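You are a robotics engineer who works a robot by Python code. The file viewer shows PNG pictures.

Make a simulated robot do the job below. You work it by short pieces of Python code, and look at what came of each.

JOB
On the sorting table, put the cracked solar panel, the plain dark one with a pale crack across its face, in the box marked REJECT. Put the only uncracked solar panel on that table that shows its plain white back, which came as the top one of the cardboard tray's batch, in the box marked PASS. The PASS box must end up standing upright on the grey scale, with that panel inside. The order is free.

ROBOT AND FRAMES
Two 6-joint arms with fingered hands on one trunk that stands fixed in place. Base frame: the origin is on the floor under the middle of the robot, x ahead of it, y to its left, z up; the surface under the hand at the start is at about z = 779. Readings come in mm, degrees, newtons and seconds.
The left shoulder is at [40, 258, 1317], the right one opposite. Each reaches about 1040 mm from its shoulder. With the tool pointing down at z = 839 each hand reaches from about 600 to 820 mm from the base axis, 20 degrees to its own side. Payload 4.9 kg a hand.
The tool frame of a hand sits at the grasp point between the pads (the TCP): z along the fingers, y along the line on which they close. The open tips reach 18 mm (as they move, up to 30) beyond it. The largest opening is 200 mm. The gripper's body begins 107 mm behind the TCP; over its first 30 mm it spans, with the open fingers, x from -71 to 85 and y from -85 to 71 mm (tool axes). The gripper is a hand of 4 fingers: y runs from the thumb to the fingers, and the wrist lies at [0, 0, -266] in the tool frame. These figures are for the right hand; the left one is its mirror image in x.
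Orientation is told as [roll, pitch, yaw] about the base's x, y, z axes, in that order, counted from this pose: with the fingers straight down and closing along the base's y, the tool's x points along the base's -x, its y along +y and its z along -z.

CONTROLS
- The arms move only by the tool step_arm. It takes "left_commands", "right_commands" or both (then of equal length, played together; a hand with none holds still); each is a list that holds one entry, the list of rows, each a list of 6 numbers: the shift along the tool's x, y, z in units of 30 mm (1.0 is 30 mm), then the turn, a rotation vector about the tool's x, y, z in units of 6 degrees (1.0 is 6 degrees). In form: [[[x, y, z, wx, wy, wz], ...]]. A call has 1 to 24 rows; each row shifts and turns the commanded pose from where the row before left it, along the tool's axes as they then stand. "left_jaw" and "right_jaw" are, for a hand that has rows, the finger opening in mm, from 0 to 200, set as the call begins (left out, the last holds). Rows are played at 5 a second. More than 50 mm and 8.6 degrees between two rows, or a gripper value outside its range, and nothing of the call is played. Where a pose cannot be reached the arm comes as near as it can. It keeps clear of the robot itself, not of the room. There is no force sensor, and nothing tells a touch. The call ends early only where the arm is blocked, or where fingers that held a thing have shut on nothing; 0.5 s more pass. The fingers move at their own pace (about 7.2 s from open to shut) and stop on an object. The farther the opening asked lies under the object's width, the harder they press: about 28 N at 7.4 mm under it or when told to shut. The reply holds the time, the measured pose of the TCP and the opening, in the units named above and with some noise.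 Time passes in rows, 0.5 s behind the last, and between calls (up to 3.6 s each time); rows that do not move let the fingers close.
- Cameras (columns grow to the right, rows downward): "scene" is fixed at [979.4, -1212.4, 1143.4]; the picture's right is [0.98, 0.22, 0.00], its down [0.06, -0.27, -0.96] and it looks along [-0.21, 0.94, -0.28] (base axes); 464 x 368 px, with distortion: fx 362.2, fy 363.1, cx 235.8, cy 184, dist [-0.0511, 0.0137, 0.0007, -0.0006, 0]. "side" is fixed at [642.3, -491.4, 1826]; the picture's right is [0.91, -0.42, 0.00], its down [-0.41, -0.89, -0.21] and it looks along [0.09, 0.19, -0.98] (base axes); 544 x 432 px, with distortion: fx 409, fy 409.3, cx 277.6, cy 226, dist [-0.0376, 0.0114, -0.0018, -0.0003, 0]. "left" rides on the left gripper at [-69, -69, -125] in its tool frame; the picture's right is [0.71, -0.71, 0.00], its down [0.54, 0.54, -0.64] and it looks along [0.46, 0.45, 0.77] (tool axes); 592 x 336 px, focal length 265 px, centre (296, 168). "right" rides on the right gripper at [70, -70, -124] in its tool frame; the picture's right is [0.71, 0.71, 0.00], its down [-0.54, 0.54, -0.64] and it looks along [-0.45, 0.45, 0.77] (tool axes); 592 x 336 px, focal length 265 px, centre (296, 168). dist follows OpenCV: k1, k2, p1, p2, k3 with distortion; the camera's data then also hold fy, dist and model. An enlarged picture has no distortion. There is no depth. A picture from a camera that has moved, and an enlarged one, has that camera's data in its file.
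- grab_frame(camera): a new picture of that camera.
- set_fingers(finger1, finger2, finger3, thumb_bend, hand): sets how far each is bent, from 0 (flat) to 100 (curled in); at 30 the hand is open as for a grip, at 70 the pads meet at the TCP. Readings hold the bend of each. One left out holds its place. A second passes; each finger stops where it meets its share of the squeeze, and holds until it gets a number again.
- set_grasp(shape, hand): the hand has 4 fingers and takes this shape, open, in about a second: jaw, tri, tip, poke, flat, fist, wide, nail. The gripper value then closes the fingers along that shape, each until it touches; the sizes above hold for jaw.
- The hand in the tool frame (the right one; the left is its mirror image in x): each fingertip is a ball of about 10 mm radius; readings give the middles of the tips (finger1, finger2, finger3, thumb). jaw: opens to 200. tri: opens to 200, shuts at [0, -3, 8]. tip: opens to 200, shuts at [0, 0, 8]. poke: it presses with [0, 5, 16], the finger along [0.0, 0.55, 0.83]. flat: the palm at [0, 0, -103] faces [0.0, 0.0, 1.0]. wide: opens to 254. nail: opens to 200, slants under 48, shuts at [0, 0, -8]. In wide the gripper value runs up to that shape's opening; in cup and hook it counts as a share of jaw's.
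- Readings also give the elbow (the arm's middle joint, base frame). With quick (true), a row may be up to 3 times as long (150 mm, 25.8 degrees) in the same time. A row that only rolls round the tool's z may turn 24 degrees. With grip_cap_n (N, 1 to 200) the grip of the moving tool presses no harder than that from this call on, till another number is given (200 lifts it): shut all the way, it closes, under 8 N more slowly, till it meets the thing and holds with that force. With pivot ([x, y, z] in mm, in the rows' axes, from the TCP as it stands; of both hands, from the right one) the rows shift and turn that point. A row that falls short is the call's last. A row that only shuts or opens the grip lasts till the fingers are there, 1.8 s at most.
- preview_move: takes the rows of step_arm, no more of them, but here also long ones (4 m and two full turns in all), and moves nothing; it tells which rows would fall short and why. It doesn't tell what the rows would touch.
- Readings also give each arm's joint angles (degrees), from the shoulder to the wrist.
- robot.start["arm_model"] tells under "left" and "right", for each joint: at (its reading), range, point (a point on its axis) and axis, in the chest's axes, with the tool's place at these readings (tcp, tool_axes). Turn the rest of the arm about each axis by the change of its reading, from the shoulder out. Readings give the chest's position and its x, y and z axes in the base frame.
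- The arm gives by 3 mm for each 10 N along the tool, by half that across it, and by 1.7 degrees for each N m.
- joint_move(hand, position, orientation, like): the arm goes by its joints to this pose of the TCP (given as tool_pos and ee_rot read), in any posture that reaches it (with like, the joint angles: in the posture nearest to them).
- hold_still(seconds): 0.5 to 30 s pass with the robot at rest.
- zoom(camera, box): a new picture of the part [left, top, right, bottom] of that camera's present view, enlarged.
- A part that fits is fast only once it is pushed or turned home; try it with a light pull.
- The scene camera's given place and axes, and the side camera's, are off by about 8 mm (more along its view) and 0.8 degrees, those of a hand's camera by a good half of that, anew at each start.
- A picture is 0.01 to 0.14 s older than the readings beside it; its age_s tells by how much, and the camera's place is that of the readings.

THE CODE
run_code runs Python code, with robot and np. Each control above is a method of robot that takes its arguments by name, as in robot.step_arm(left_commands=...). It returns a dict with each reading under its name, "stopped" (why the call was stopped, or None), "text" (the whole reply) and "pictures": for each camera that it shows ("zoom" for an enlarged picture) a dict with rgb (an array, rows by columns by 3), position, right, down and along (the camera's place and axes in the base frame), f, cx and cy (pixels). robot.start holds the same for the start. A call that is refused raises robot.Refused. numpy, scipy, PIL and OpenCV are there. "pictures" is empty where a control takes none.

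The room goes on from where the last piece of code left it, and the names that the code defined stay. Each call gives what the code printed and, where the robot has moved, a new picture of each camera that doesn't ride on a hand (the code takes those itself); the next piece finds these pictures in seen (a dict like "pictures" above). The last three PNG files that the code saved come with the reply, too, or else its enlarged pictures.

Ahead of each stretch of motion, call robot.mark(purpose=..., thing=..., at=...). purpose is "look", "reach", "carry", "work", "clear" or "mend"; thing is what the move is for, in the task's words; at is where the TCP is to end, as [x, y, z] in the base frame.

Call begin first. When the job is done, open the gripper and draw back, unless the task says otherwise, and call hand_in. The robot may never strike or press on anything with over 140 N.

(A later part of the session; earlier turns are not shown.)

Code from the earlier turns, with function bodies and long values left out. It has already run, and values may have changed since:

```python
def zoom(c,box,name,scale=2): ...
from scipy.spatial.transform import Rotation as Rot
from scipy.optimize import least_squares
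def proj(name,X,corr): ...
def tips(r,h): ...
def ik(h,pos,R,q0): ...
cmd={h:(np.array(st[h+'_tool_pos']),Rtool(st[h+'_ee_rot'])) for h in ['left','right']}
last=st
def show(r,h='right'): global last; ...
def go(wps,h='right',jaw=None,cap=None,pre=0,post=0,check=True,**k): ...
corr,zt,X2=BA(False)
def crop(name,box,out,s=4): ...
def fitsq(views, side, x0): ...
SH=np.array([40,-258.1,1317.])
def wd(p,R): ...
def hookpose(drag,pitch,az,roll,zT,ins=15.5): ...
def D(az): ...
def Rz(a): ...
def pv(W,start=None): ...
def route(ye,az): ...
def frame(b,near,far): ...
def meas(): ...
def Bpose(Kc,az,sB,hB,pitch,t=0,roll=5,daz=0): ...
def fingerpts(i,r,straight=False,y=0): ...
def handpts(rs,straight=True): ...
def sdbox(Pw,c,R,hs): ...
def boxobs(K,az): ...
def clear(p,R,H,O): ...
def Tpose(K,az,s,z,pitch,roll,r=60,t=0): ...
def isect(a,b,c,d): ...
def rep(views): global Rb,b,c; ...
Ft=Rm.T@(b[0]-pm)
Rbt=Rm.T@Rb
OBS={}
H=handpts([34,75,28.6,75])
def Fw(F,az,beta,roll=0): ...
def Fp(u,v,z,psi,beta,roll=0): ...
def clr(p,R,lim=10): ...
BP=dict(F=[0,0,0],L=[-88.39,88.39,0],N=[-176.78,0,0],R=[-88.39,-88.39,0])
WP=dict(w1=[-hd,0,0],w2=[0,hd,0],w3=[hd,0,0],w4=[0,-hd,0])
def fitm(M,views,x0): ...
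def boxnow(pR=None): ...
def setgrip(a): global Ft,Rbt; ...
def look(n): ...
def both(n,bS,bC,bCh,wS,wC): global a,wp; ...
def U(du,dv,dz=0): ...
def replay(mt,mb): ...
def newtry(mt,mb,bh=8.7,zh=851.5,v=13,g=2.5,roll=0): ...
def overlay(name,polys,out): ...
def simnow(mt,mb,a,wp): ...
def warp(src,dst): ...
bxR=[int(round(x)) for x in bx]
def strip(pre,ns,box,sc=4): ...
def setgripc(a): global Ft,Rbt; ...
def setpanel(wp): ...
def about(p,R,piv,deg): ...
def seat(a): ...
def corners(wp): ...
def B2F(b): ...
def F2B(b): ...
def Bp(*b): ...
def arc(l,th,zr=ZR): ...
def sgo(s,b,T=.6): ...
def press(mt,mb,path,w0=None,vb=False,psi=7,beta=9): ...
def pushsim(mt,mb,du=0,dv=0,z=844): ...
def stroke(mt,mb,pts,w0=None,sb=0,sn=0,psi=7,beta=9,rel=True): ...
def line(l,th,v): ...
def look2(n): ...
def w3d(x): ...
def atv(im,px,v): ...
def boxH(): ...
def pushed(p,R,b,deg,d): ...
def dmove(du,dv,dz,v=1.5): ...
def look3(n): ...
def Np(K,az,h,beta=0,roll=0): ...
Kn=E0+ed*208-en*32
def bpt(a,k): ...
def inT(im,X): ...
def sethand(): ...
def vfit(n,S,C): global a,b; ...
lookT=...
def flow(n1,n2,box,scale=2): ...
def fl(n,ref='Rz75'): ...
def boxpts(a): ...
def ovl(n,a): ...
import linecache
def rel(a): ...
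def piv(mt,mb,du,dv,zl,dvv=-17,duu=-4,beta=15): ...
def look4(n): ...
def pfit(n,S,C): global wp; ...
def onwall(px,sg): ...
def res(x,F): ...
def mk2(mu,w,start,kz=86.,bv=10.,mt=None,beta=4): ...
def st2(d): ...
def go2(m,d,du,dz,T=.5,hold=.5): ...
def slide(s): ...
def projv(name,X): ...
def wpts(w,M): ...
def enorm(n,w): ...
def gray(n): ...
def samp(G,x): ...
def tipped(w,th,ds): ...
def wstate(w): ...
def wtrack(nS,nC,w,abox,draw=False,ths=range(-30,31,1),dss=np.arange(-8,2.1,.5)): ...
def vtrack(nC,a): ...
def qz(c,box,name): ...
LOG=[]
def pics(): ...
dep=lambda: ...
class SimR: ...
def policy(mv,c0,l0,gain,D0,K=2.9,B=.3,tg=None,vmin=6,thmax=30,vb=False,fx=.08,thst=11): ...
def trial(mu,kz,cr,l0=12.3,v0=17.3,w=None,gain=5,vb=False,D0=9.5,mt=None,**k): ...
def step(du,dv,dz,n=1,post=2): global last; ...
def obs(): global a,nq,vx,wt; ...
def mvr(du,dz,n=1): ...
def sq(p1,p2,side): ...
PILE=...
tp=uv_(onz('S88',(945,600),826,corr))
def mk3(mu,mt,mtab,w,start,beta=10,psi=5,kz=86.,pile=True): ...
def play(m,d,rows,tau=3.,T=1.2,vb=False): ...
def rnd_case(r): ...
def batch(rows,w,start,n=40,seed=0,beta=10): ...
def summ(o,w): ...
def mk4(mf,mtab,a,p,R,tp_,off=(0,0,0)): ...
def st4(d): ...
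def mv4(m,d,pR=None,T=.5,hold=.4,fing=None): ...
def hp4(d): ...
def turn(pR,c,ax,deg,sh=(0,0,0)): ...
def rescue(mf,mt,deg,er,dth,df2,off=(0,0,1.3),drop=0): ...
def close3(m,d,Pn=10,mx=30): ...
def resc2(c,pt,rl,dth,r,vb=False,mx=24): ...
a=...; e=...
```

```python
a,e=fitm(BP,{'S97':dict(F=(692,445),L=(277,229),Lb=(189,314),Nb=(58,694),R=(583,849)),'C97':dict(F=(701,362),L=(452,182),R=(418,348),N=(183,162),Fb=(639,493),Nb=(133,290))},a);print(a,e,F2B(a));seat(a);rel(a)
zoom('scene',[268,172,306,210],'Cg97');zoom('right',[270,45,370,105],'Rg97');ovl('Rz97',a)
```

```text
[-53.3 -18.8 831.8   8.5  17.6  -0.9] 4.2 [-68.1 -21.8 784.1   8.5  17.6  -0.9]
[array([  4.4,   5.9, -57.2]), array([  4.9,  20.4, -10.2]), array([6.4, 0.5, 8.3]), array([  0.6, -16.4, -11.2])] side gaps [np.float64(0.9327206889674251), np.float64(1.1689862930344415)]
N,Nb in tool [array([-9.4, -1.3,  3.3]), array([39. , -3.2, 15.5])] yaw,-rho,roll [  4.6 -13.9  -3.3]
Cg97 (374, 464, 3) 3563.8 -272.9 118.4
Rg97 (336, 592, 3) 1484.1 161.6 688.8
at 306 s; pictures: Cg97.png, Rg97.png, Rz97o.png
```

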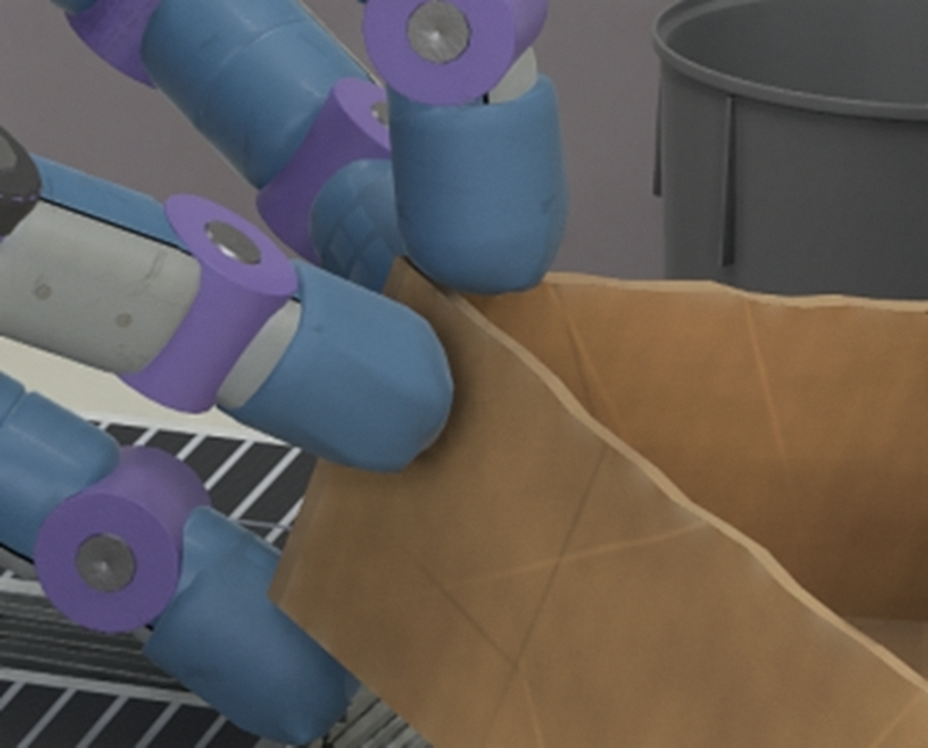

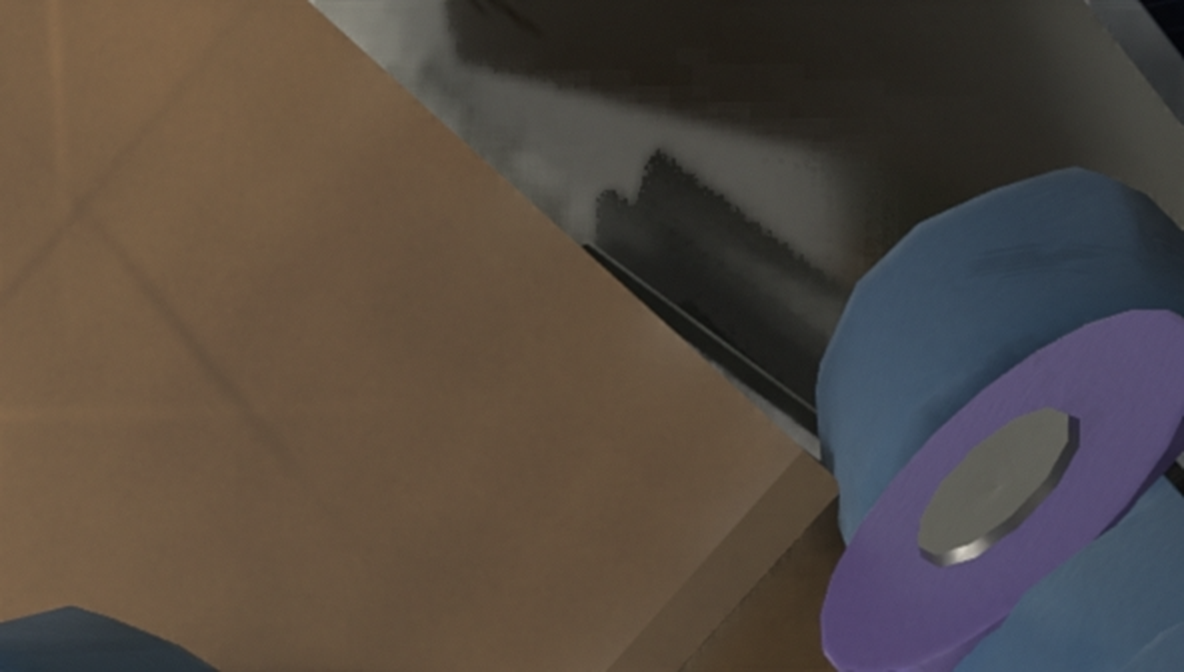

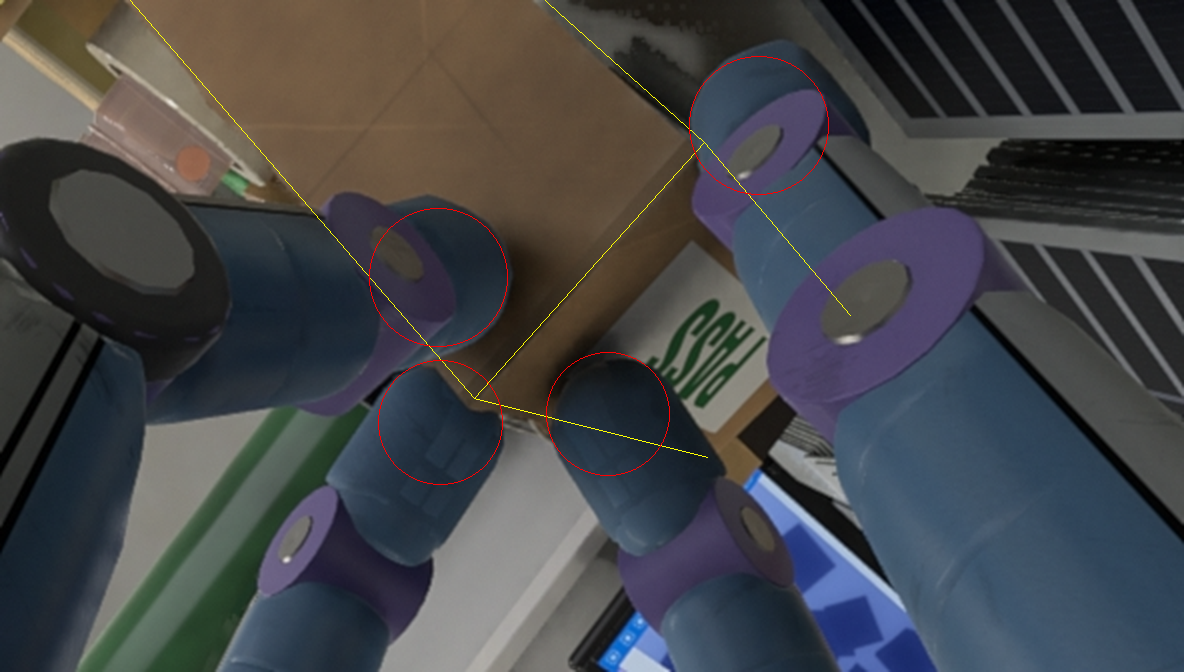

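```python
import inspect
names=[k for k,v in list(globals().items()) if callable(v) and hasattr(v,'__code__')]
print(names)
print(cmd)
print(last['text'] if isinstance(last,dict) and 'text' in last else type(last))
from PIL import Image
for c in ['side','scene','right']:
    r=robot.grab_frame(camera=c)
    im=Image.fromarray(r['pictures'][c]['rgb']); im=im.resize((im.width*2,im.height*2),Image.LANCZOS); im.save(f'now_{c}.png')
```

```text
['save', 'grab', 'zoom', 'least_squares', 'Rtool', 'rpy', 'camR', 'campose', 'proj', 'onz', 'ray0', 'obs', 'tips', 'BA', 'fk', 'row', 'tri', 'uv_', 'ik', 'allik', 'Raim', 'mk', 'boxrot', 'trial', 'gaussian_filter1d', 'show', 'plan', 'track', 'go', 'grip', 'sq', 'joint', 'onplane', 'tilt', 'intool', 'crop', 'fitsq', 'hookpose', 'wd', 'D', 'Rz', 'Bpose', 'pv', 'route', 'frame', 'meas', 'fingerpts', 'handpts', 'sdbox', 'boxobs', 'clear', 'Tpose', 'isect', 'rep', 'boxH', 'Fw', 'Fp', 'clr', 'fitm', 'boxnow', 'setgrip', 'setpanel', 'look', 'both', 'U', 'replay', 'newtry', 'overlay', 'simnow', 'warp', 'strip', 'setgripc', 'about', 'piv', 'seat', 'corners', 'B2F', 'F2B', 'Bp', 'arc', 'sgo', 'press', 'pushsim', 'stroke', 'line', 'look2', 'w3d', 'atv', 'pushed', 'dmove', 'look3', 'Np', 'lookE', 'bpt', 'inT', 'sethand', 'vfit', 'lookT', 'flow', 'fl', 'boxpts', 'ovl', 'rel', 'look4', 'pfit', 'mk2', 'st2', 'go2', 'onwall', 'res', 'slide', 'map_coordinates', 'gaussian_filter', 'projv', 'wpts', 'enorm', 'gray', 'samp', 'tipped', 'wstate', 'wtrack', 'vtrack', 'qz', 'step', 'pics', 'dep', 'policy', 'mvr', 'mk3', 'play', 'rnd_case', 'batch', 'summ', 'mk4', 'st4', 'mv4', 'hp4', 'turn', 'rescue', 'close3', 'resc2']
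{'left': (array([ 765.,  235., 1025.]), array([[-0.9,  0.4,  0. ],
       [ 0.4,  0.9, -0. ],
       [-0. ,  0. , -1. ]])), 'right': (array([ 905.9, -343.8,  877.3]), array([[-0.5,  0.1,  0.8],
       [ 0.1,  1. , -0.1],
       [-0.9,  0. , -0.5]]))}
time: 305.6
left_tool_pos: [766.3, 236.8, 1025.7]
left_ee_rot: [-0.1, 0.0, -24.8]
left_finger_gap: 199.7
left_shape: jaw
left_bend: [30.0, 30.0, 30.0, 30.0]
left_fingertips: [[-109.9, 0.3, 8.3], [-0.2, 109.8, 7.7], [110.3, 0.2, 7.6], [-0.5, -109.9, 8.2]]
left_joint angles: [61.9, -1.9, 0.0, 50.4, 58.4, -147.0, 125.8]
left_elbow: [385.8, 245.2, 1168.0]
right_tool_pos: [907.6, -343.7, 878.9]
right_ee_rot: [-0.3, -58.4, -7.5]
right_finger_gap: 36.1
right_shape: fingers
right_bend: [51.0, 66.0, 67.0, 67.0]
right_fingertips: [[45.3, 2.8, 21.1], [0.4, 19.0, 9.2], [-19.0, 0.0, 7.4], [0.4, -18.0, 7.7]]
right_joint angles: [36.0, 5.0, 0.0, 56.1, 6.6, -39.6, -71.0]
right_elbow: [284.0, -294.0, 1035.2]
chest position: [0.6, -0.3, 1317.4]
chest axes: [[1.0, 0.0, 0.0], [0.0, 1.0, 0.0], [0.0, 0.0, 1.0]]
at 306 s; pictures: now_side.png, now_scene.png, now_right.png
```

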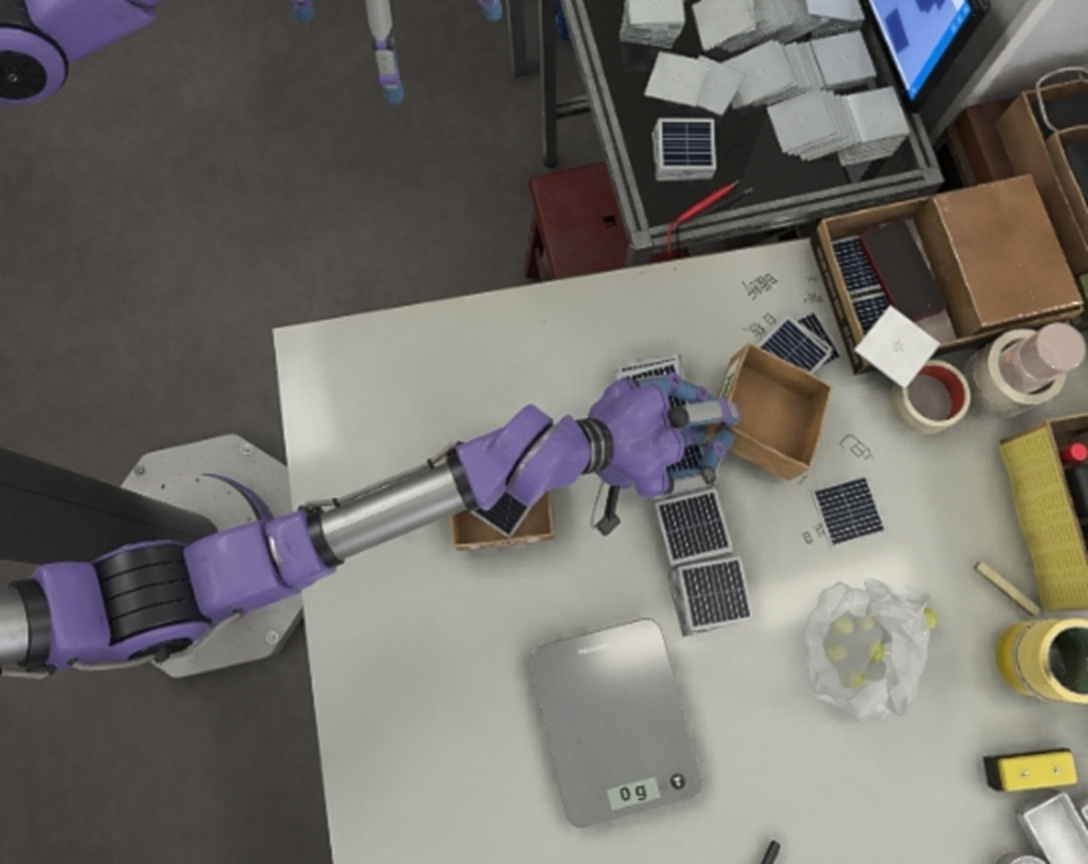

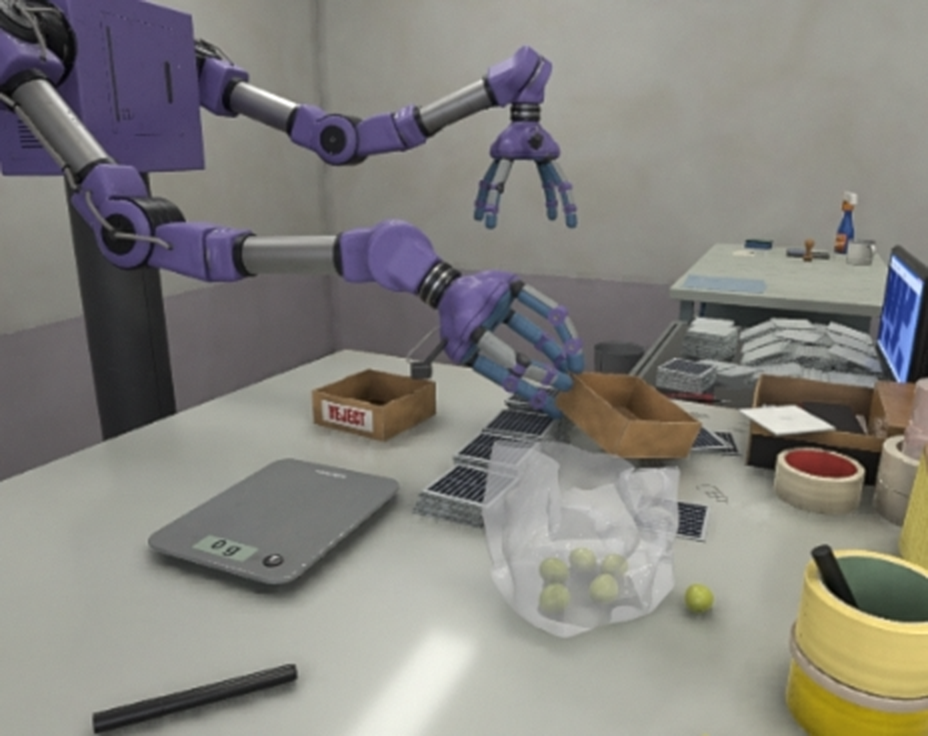

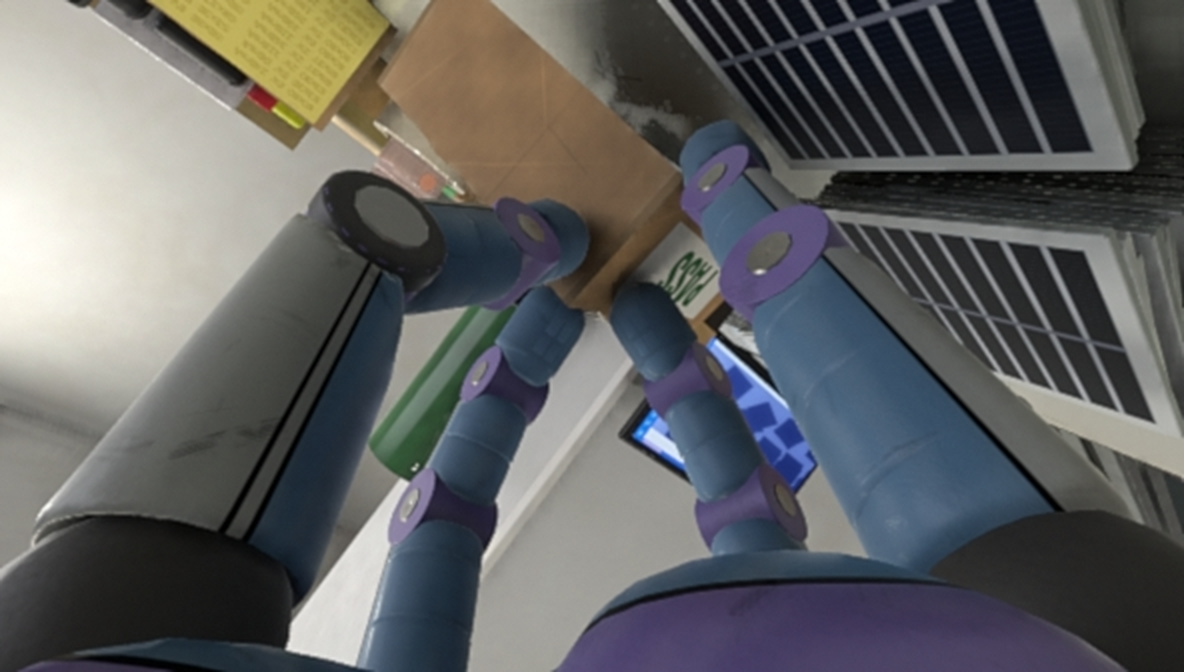

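```python
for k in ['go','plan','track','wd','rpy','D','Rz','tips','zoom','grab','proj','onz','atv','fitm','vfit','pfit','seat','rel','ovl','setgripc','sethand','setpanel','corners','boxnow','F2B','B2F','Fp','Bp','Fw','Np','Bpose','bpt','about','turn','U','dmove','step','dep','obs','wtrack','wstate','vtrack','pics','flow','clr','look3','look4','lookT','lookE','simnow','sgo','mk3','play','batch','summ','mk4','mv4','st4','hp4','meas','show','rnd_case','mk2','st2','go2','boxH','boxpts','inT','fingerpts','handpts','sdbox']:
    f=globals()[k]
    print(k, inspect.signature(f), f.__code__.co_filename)
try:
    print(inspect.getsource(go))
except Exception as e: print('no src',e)
import os
print(os.getcwd(), [f for f in os.listdir('.') if not f.endswith('.png')])
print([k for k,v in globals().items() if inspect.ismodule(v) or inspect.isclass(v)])
```

```text
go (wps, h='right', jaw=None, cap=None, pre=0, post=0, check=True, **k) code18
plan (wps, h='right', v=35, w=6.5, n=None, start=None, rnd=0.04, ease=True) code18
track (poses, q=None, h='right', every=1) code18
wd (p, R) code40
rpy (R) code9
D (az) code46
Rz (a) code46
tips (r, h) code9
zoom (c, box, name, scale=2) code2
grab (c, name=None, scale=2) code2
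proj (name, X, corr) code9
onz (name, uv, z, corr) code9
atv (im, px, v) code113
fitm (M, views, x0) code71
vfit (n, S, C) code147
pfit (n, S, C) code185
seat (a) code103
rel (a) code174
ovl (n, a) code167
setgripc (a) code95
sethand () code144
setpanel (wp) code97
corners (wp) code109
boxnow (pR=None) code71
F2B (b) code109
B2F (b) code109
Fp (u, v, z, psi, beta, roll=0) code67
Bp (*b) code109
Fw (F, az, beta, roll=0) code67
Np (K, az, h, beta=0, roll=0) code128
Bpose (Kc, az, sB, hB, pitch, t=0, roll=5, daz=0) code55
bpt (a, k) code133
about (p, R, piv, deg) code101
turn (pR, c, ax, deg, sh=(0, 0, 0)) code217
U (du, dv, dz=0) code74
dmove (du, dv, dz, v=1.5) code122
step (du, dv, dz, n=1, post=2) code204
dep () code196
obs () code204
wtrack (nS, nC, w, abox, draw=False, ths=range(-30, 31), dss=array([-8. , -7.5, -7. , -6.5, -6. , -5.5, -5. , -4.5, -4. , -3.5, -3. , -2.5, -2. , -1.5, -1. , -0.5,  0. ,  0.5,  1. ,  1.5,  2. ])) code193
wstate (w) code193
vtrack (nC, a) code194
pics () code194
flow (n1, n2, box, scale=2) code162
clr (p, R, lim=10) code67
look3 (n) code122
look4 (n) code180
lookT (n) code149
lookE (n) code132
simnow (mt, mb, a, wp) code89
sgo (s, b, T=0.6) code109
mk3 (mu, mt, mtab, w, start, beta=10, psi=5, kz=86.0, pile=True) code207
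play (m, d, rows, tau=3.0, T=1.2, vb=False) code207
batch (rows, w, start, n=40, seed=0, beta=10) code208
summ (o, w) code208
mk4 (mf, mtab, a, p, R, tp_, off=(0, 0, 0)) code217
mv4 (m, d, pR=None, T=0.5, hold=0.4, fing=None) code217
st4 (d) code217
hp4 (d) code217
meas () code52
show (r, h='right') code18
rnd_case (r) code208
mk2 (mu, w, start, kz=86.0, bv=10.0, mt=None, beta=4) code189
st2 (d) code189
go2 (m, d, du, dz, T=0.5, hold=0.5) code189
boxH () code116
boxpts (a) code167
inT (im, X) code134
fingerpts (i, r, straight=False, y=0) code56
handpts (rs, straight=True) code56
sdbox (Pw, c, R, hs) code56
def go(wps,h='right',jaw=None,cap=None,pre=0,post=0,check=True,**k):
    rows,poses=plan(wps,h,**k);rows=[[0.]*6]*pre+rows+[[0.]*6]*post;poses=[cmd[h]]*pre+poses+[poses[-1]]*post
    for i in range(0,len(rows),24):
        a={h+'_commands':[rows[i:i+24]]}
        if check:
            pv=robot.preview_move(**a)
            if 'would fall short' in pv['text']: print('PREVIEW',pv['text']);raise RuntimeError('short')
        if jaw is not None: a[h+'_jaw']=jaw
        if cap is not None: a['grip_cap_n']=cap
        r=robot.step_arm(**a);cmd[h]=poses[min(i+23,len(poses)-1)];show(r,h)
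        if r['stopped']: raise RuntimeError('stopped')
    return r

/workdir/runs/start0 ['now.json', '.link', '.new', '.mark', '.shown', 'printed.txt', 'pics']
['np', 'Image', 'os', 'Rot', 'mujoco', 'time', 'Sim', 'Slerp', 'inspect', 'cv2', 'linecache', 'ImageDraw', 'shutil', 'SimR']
at 306 s; pictures: none, as the robot has not moved
```

```python
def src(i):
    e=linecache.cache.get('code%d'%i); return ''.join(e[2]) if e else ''
out=''
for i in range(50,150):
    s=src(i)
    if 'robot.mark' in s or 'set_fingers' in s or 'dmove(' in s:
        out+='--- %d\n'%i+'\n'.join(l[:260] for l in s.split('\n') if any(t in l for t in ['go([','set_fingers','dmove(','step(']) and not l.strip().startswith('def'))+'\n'
print(out)
```

```text
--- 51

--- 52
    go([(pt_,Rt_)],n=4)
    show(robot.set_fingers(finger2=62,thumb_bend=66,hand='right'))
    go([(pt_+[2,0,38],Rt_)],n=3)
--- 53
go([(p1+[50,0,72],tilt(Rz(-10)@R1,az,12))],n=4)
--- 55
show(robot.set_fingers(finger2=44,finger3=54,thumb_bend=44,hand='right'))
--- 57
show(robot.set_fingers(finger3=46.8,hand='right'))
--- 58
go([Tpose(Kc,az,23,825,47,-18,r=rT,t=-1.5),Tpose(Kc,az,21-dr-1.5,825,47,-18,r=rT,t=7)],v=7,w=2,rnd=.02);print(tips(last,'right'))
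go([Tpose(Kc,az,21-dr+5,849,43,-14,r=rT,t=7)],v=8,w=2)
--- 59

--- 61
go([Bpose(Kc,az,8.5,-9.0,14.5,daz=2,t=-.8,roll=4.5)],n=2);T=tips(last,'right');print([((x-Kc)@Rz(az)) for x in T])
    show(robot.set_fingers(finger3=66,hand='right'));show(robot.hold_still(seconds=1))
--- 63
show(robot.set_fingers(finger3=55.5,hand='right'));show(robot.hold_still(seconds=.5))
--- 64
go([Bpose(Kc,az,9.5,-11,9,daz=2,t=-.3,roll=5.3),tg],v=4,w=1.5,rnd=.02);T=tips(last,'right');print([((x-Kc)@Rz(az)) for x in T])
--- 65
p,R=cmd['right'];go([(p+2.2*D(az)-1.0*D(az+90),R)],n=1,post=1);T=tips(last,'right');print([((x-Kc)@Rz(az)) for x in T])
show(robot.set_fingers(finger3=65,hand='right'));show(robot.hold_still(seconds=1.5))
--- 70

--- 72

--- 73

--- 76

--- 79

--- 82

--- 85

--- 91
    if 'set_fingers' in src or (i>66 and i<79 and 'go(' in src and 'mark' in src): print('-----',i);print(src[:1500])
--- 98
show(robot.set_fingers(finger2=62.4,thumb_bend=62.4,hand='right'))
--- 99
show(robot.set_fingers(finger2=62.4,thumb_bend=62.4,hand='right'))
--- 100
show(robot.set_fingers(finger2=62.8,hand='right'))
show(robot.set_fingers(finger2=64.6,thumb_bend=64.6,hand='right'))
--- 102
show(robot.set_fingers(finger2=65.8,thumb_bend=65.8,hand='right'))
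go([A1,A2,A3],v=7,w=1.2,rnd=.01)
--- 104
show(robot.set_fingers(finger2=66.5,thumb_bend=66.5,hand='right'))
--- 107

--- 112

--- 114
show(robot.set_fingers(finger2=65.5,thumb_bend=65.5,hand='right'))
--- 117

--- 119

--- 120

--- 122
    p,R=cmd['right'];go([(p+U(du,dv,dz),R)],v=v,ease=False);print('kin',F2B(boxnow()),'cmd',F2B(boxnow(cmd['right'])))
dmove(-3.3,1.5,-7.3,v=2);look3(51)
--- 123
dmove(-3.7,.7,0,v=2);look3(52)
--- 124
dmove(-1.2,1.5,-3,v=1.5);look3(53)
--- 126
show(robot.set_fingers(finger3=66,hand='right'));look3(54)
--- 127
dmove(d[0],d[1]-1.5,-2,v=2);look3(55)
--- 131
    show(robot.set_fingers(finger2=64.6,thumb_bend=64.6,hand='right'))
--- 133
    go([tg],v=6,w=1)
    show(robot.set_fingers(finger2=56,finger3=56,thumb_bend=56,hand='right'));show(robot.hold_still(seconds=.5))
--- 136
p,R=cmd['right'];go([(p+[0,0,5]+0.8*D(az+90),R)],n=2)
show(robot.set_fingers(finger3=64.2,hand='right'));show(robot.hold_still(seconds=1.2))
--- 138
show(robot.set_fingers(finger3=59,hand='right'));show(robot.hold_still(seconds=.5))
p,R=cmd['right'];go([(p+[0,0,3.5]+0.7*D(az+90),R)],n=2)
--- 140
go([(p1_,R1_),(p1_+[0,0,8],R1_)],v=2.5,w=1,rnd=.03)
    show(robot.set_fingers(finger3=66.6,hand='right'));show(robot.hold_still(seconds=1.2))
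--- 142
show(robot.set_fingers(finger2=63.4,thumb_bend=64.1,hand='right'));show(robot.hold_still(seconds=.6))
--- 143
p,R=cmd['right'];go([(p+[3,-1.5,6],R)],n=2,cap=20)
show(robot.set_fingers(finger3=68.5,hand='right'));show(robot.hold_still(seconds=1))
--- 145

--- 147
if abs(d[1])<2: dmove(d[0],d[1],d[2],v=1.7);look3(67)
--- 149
at 306 s; pictures: none, as the robot has not moved
```

```python
out=''
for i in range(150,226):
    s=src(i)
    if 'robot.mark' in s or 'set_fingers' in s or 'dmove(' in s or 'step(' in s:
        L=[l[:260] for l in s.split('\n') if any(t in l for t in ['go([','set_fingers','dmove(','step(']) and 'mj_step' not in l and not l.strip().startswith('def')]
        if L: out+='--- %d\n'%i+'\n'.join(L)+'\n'
print(out)
print(BP,WP,SH,Kn,bxR,PILE,tp,list(OBS),list(H))
print(robot.start['arm_model']['right'])
```

```text
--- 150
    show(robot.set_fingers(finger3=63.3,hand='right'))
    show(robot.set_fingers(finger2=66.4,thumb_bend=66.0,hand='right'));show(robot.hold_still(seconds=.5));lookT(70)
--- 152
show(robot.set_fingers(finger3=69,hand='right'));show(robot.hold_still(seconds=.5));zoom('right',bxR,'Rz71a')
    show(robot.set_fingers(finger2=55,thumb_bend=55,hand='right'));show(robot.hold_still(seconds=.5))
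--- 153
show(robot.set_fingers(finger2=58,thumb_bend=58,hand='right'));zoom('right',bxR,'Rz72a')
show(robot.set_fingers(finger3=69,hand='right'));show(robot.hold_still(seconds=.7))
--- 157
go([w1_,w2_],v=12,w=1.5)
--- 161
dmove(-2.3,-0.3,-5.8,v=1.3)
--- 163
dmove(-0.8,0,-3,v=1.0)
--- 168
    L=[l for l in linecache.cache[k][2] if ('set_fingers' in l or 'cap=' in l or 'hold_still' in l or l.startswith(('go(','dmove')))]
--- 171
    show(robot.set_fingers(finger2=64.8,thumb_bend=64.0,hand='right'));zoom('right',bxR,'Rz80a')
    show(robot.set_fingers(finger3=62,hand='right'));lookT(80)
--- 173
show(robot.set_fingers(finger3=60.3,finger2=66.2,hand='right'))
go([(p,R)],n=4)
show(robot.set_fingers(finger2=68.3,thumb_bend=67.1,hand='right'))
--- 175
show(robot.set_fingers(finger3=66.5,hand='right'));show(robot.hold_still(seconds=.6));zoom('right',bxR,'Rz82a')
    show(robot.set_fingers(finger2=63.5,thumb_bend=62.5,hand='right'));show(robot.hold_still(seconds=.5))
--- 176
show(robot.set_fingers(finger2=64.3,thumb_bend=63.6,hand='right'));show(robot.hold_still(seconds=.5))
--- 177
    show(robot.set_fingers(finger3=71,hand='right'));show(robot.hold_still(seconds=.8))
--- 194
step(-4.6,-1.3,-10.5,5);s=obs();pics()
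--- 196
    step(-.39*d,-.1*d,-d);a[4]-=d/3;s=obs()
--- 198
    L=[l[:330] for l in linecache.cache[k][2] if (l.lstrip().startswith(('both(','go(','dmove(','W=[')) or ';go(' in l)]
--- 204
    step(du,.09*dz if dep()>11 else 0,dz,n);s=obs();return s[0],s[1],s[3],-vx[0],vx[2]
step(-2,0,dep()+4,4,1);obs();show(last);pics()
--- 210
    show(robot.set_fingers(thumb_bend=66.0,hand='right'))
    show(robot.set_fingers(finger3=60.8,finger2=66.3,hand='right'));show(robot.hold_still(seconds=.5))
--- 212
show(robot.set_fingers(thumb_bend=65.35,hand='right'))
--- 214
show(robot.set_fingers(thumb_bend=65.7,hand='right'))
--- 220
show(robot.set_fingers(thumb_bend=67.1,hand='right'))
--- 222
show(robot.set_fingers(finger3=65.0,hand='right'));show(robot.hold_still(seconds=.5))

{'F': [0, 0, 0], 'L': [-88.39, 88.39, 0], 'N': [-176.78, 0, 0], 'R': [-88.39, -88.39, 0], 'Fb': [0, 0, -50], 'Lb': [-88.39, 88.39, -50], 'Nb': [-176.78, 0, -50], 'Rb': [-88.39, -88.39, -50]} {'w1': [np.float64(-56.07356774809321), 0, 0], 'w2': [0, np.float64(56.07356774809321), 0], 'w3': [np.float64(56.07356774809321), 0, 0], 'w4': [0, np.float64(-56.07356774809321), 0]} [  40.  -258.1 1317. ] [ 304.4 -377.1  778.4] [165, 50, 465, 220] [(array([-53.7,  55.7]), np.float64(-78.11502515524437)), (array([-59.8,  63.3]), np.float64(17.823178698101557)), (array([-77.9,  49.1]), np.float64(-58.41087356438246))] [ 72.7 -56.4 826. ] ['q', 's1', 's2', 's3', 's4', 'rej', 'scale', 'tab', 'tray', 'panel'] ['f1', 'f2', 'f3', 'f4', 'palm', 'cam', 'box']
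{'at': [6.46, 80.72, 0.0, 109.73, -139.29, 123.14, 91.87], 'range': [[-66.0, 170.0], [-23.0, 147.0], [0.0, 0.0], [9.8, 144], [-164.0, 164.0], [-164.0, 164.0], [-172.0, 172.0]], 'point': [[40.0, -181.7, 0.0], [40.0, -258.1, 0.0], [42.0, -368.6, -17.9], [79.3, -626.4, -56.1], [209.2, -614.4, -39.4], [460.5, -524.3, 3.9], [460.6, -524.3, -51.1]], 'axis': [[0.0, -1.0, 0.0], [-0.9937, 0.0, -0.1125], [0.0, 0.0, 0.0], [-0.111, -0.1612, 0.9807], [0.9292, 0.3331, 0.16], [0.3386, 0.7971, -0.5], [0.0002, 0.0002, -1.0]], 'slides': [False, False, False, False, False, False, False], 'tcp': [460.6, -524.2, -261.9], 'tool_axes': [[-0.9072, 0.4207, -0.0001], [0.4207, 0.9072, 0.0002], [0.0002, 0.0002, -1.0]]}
at 306 s; pictures: none, as the robot has not moved
```

```python
for l in LOG: print(l[0],l[1],'cmd',l[2],'kin',l[3][:3],'vtx',l[4],'c,v,yaw,tilt',l[5][:4])
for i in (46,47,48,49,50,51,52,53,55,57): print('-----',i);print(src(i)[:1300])
```

```text
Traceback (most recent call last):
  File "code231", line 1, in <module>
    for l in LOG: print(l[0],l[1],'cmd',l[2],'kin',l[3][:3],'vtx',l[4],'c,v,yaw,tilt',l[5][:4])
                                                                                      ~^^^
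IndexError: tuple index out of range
at 306 s; pictures: none, as the robot has not moved
```

```python
zoom('right',bxR,'Rz200');zoom('side',[400,130,490,210],'S200');zoom('scene',[250,165,320,225],'C200')
```

```text
Rz200 (336, 592, 3) 523.0 258.5 233.1
S200 (435, 544, 3) 2203.0 -637.2 520.8
C200 (374, 464, 3) 2255.1 -75.3 118.2
at 306 s; pictures: Rz200.png, S200.png, C200.png
```

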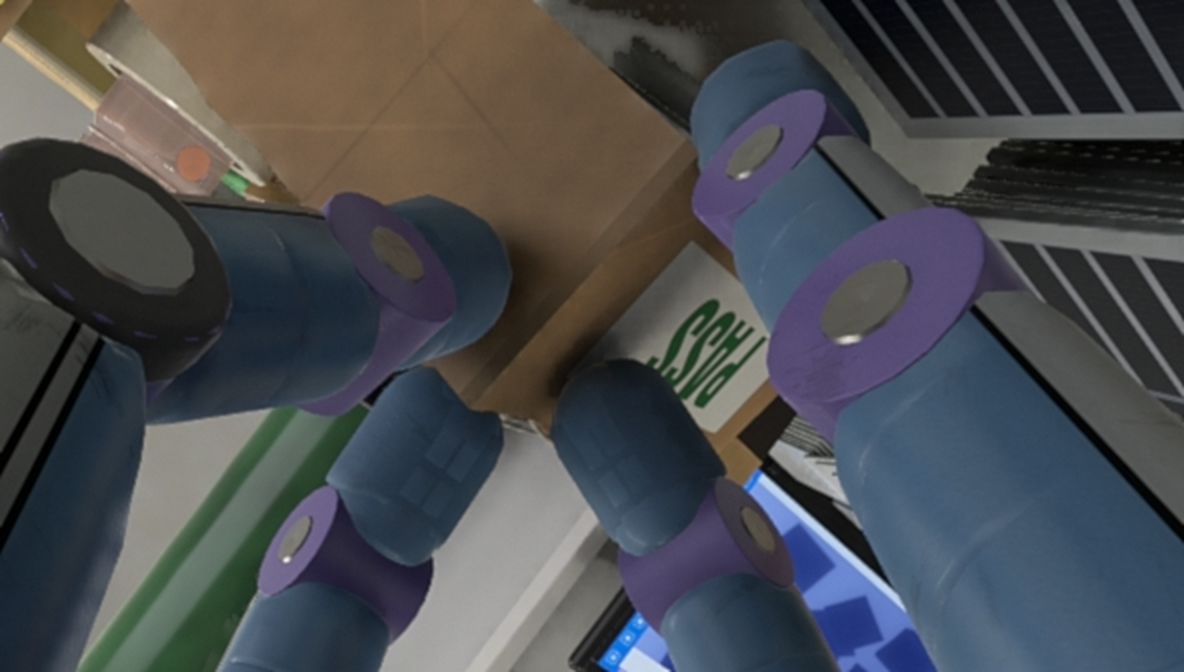

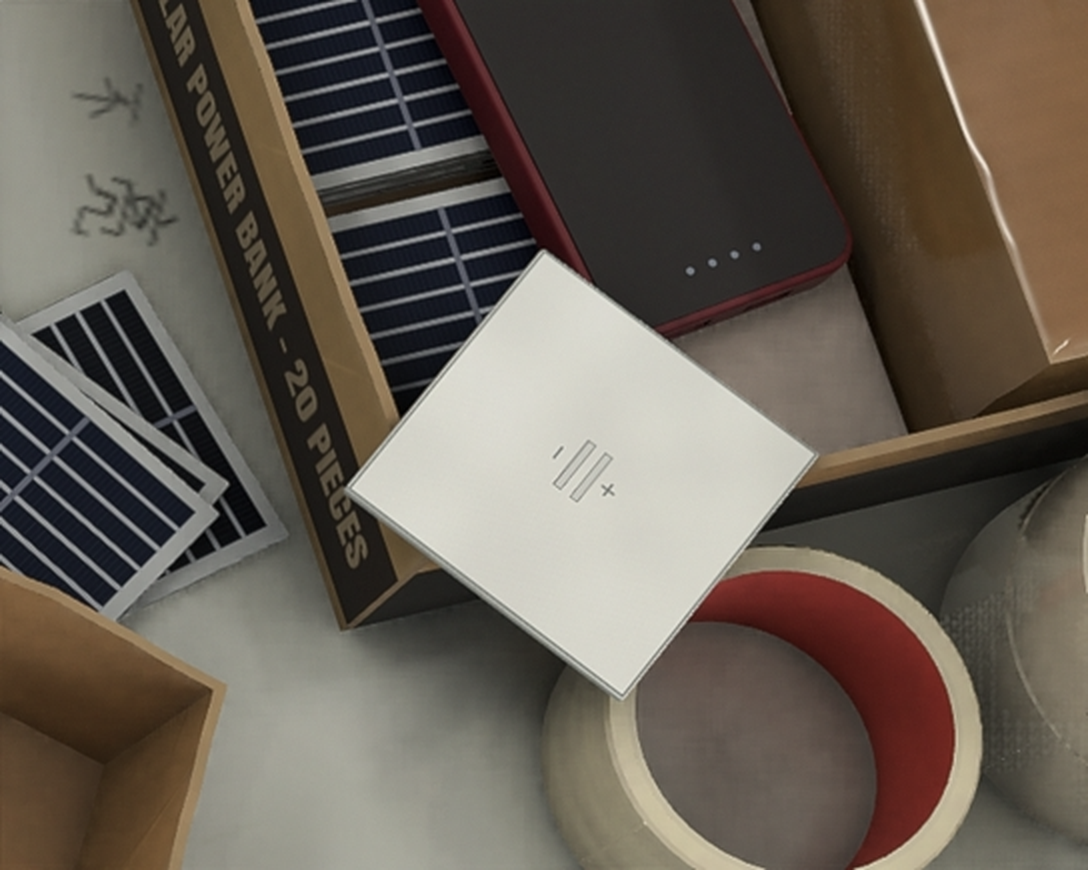

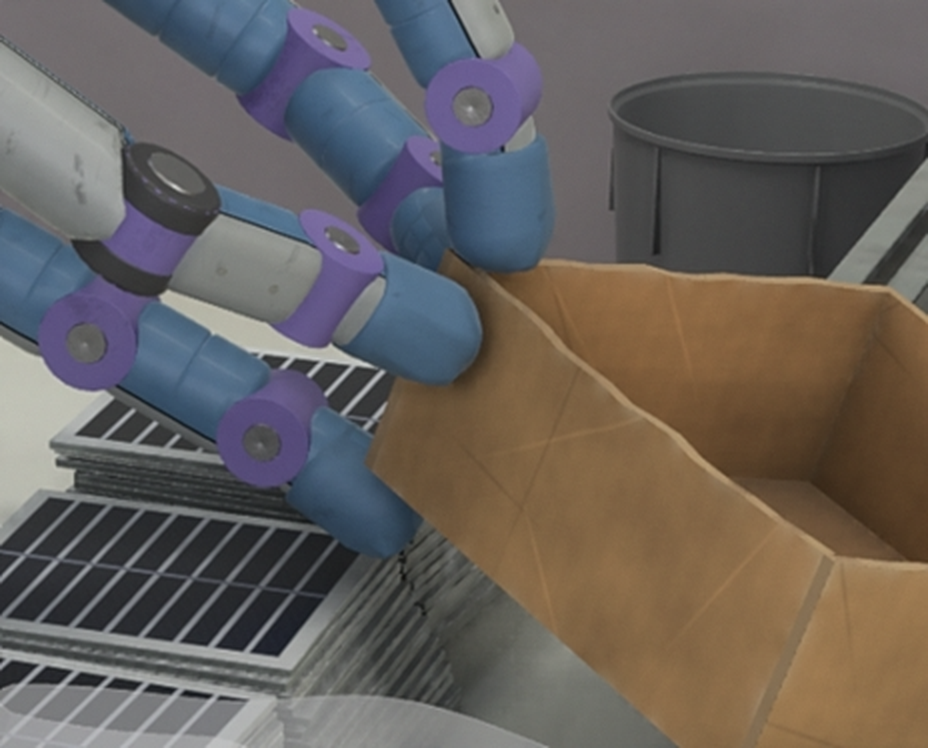

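```python
a_old=a.copy();setgripc(a);sethand();G_old=(Ft.copy(),Rbt.copy())
pm,Rm=meas()
def ontool(im,px,y):
    r=least_squares(lambda x:proj(im,pm+Rm@[x[0],y,x[1]],corr)-px,[45,0]);return r.x
for y in (-7,-9): print(y,'Rz DIP',ontool('Rz200',(755,152),y),'PIP',ontool('Rz200',(864,300),y-1.5),'C DIP',ontool('C200',(262,440),y),'PIP',ontool('C200',(88,343),y-1.5))
print('ball1',proj('Rz200',tips(last,'right')[0],corr),proj('C200',tips(last,'right')[0],corr),'ball3',proj('Rz200',tips(last,'right')[2],corr),proj('C200',tips(last,'right')[2],corr))
ovl('Rz200',a);ovl('C200',a)
def newgrip(rho=0,s3=5.5,roll=0,r1=45.5):
    global Ft,Rbt
    M=np.array([[0,0,1],[0,1,0],[-1,0,0.]])
    Rbt=M.T@Rot.from_euler('ZYX',[0,-rho,roll],degrees=True).as_matrix()
    b1=np.array([r1,2.8,21.1]);x3=least_squares(lambda x:(np.array([x[0],0,7.8])-b1)@Rbt[:,2]-70,[-20.]).x[0];b3=np.array([x3,0,7.8])
    Ft=b3+Rbt@[176.78-s3,0,-10];H['box']=boxH();H['f3']=np.array(fingerpts(2,-x3))
    return (b1-Ft)@Rbt+[176.78,0,0],x3
print(newgrip(0,5.5,2.3),newgrip(0,5.5,-2.3))
newgrip(0,5.5,2.3)
for be in (8,10,12,14,16,18):
    p,R=Bp(-10,17,843,5.5,be,0);p2,R2=Bp(-16,17,826,5.5,be,0);print('press',be,round(wd(p,R),1),round(wd(p2,R2),1),{k:v for k,v in clr(p2,R2,12).items() if 'box' not in k},ik('right',p,R,np.array(last['right_joint angles']))[0])
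for be in (12,15,18,20):
  for ps in (0,5,9,14):
    p,R=Fp(-3,10,834,ps,be,0);print('low',be,ps,round(wd(p,R),1),clr(p,R,6))
for be in (7,9,11,13):
  for ps in (0,5,9,14):
    p,R=Fp(-3,10,851,ps,be,0);print('high',be,ps,round(wd(p,R),1),{k:v for k,v in clr(p,R,6).items() if 'panel' not in k})
setgripc(a);sethand()
```

```text
Ft [-54.6  12.3 174.8]
-7 Rz DIP [46.3 -5.3] PIP [ 50.7 -46. ] C DIP [46.4 -4.3] PIP [ 51.5 -45.1]
-9 Rz DIP [46.9 -9.5] PIP [ 51.1 -48.9] C DIP [45.5 -4.2] PIP [ 50.6 -44.9]
ball1 [759.2 125.4] [376.7 494.7] ball3 [440.8 422.1] [491.7 222. ]
(array([ 18.8,  -0. , -60. ]), np.float64(-24.443978191454974)) (array([ 18.8,   5.6, -60. ]), np.float64(-24.66889742567123))
press 8 760.2 763.7 {'s1/f1': 10.2, 's1/palm': 9.2, 's2/cam': -0.2, 's3/cam': 6.0} [  44.2    2.     0.    31.2 -143.    -9.1   57.6]
press 10 756.0 759.2 {'s2/cam': 10.2} [  43.7    2.     0.    34.3 -111.4   -5.5   24.1]
press 12 752.7 755.5 {} [ 43.7   2.1   0.   36.6 -58.7  -5.6 -28.4]
press 14 750.2 752.6 {} [ 44.    2.2   0.   38.2 -30.5  -8.7 -55. ]
press 16 748.5 750.5 {} [ 44.7   2.2   0.   39.1 -18.3 -12.4 -65.3]
press 18 747.7 749.4 {} [ 45.7   2.3   0.   39.6 -11.7 -16.1 -70. ]
low 12 0 781.9 {'q/box': 3.9, 's1/f1': -14.3, 's1/palm': -10.6, 's2/cam': -9.9, 'tray/box': 3.0, 'panel/box': 3.4}
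low 12 5 777.3 {'q/box': 4.3, 's1/f1': -14.3, 's1/palm': -10.6, 's2/f1': -0.1, 's2/palm': -0.5, 's2/cam': -16.2, 's3/cam': -10.7, 'tray/box': 3.0, 'panel/box': 3.4}
low 12 9 777.1 {'q/box': 4.7, 's1/f1': -2.2, 's1/palm': -5.6, 's2/f1': -4.9, 's2/palm': -1.2, 's2/cam': -9.8, 's3/cam': -18.3, 'tray/box': 3.0, 'panel/box': 3.8}
low 12 14 781.0 {'q/box': 4.7, 's2/f1': -4.9, 's2/palm': -1.2, 's3/cam': -18.3, 'tray/box': 3.0, 'panel/box': 3.7}
low 15 0 774.3 {'q/box': 5.4, 's1/f1': -2.8, 's1/palm': 5.6, 's2/cam': 0.2, 'tray/box': 3.0, 'panel/box': 2.7}
low 15 5 769.8 {'q/box': 5.5, 's1/f1': -2.7, 's1/palm': 5.6, 's2/cam': -2.7, 's3/cam': 1.4, 'tray/box': 3.0, 'panel/box': 2.7}
low 15 9 769.5 {'q/box': 5.8, 's1/f1': 1.4, 's2/cam': -0.1, 's3/cam': -1.3, 'tray/box': 3.0, 'panel/box': 3.1}
low 15 14 773.4 {'s3/cam': -1.3, 'tray/box': 3.0, 'panel/box': 3.1}
low 18 0 768.6 {'tray/box': 3.0, 'panel/box': 2.0}
low 18 5 764.0 {'tray/box': 3.0, 'panel/box': 2.0}
low 18 9 763.8 {'tray/box': 3.0, 'panel/box': 2.5}
low 18 14 767.6 {'tray/box': 3.0, 'panel/box': 2.5}
low 20 0 765.7 {'tray/box': 3.0, 'panel/box': 1.5}
low 20 5 761.2 {'tray/box': 3.0, 'panel/box': 1.5}
low 20 9 761.0 {'tray/box': 3.0, 'panel/box': 2.1}
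low 20 14 764.8 {'tray/box': 3.0, 'panel/box': 2.1}
high 7 0 789.0 {'s1/f1': -18.8, 's1/palm': -20.7, 's2/palm': 0.4, 's2/cam': -12.9, 'tab/cam': 2.1, 'tray/box': 4.4}
high 7 5 784.4 {'s1/f1': -17.1, 's1/palm': -20.6, 's2/f1': -5.8, 's2/palm': -10.1, 's2/cam': -19.3, 's3/cam': -12.4, 'tab/cam': 2.1, 'tray/box': 4.4}
high 7 9 784.1 {'s1/f1': -1.8, 's1/palm': -15.6, 's2/f1': -9.3, 's2/palm': -11.3, 's2/cam': -10.2, 's3/cam': -27.5, 'tab/cam': 2.1, 'tray/box': 4.4}
high 7 14 788.0 {'s1/palm': 1.2, 's2/f1': -9.3, 's2/palm': -11.3, 's3/cam': -29.5, 'tab/cam': 2.1, 'tray/box': 4.4}
high 9 0 782.1 {'s1/f1': -9.9, 's1/palm': -9.9, 's2/cam': -11.4, 'tray/box': 4.8}
high 9 5 777.5 {'s1/f1': -9.9, 's1/palm': -9.9, 's2/f1': 2.1, 's2/palm': 0.2, 's2/cam': -17.6, 's3/cam': -11.3, 'tray/box': 4.7}
high 9 9 777.3 {'s1/f1': -1.9, 's1/palm': -4.8, 's2/f1': -0.4, 's2/palm': -0.5, 's2/cam': -10.0, 's3/cam': -18.3, 'tray/box': 4.7}
high 9 14 781.2 {'s2/f1': -0.4, 's2/palm': -0.5, 's3/cam': -18.3, 'tray/box': 4.7}
high 11 0 776.0 {'s1/f1': -1.9, 's1/palm': 0.9, 's2/cam': -4.8, 'tray/box': 5.1}
high 11 5 771.4 {'s1/f1': -1.9, 's1/palm': 0.9, 's2/cam': -8.3, 's3/cam': -3.7, 'tray/box': 5.1}
high 11 9 771.1 {'s1/f1': 2.0, 's2/cam': -4.6, 's3/cam': -7.0, 'tray/box': 5.1}
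high 11 14 775.1 {'s3/cam': -7.0, 'tray/box': 5.0}
high 13 0 770.7 {'s2/cam': 4.9, 'tray/box': 5.4}
high 13 5 766.1 {'s2/cam': 2.7, 'tray/box': 5.4}
high 13 9 765.8 {'s2/cam': 4.8, 's3/cam': 4.4, 'tray/box': 5.4}
high 13 14 769.7 {'s3/cam': 4.4, 'tray/box': 5.4}
Ft [-54.6  12.3 174.8]
at 306 s; pictures: Rz200o.png, C200o.png
```

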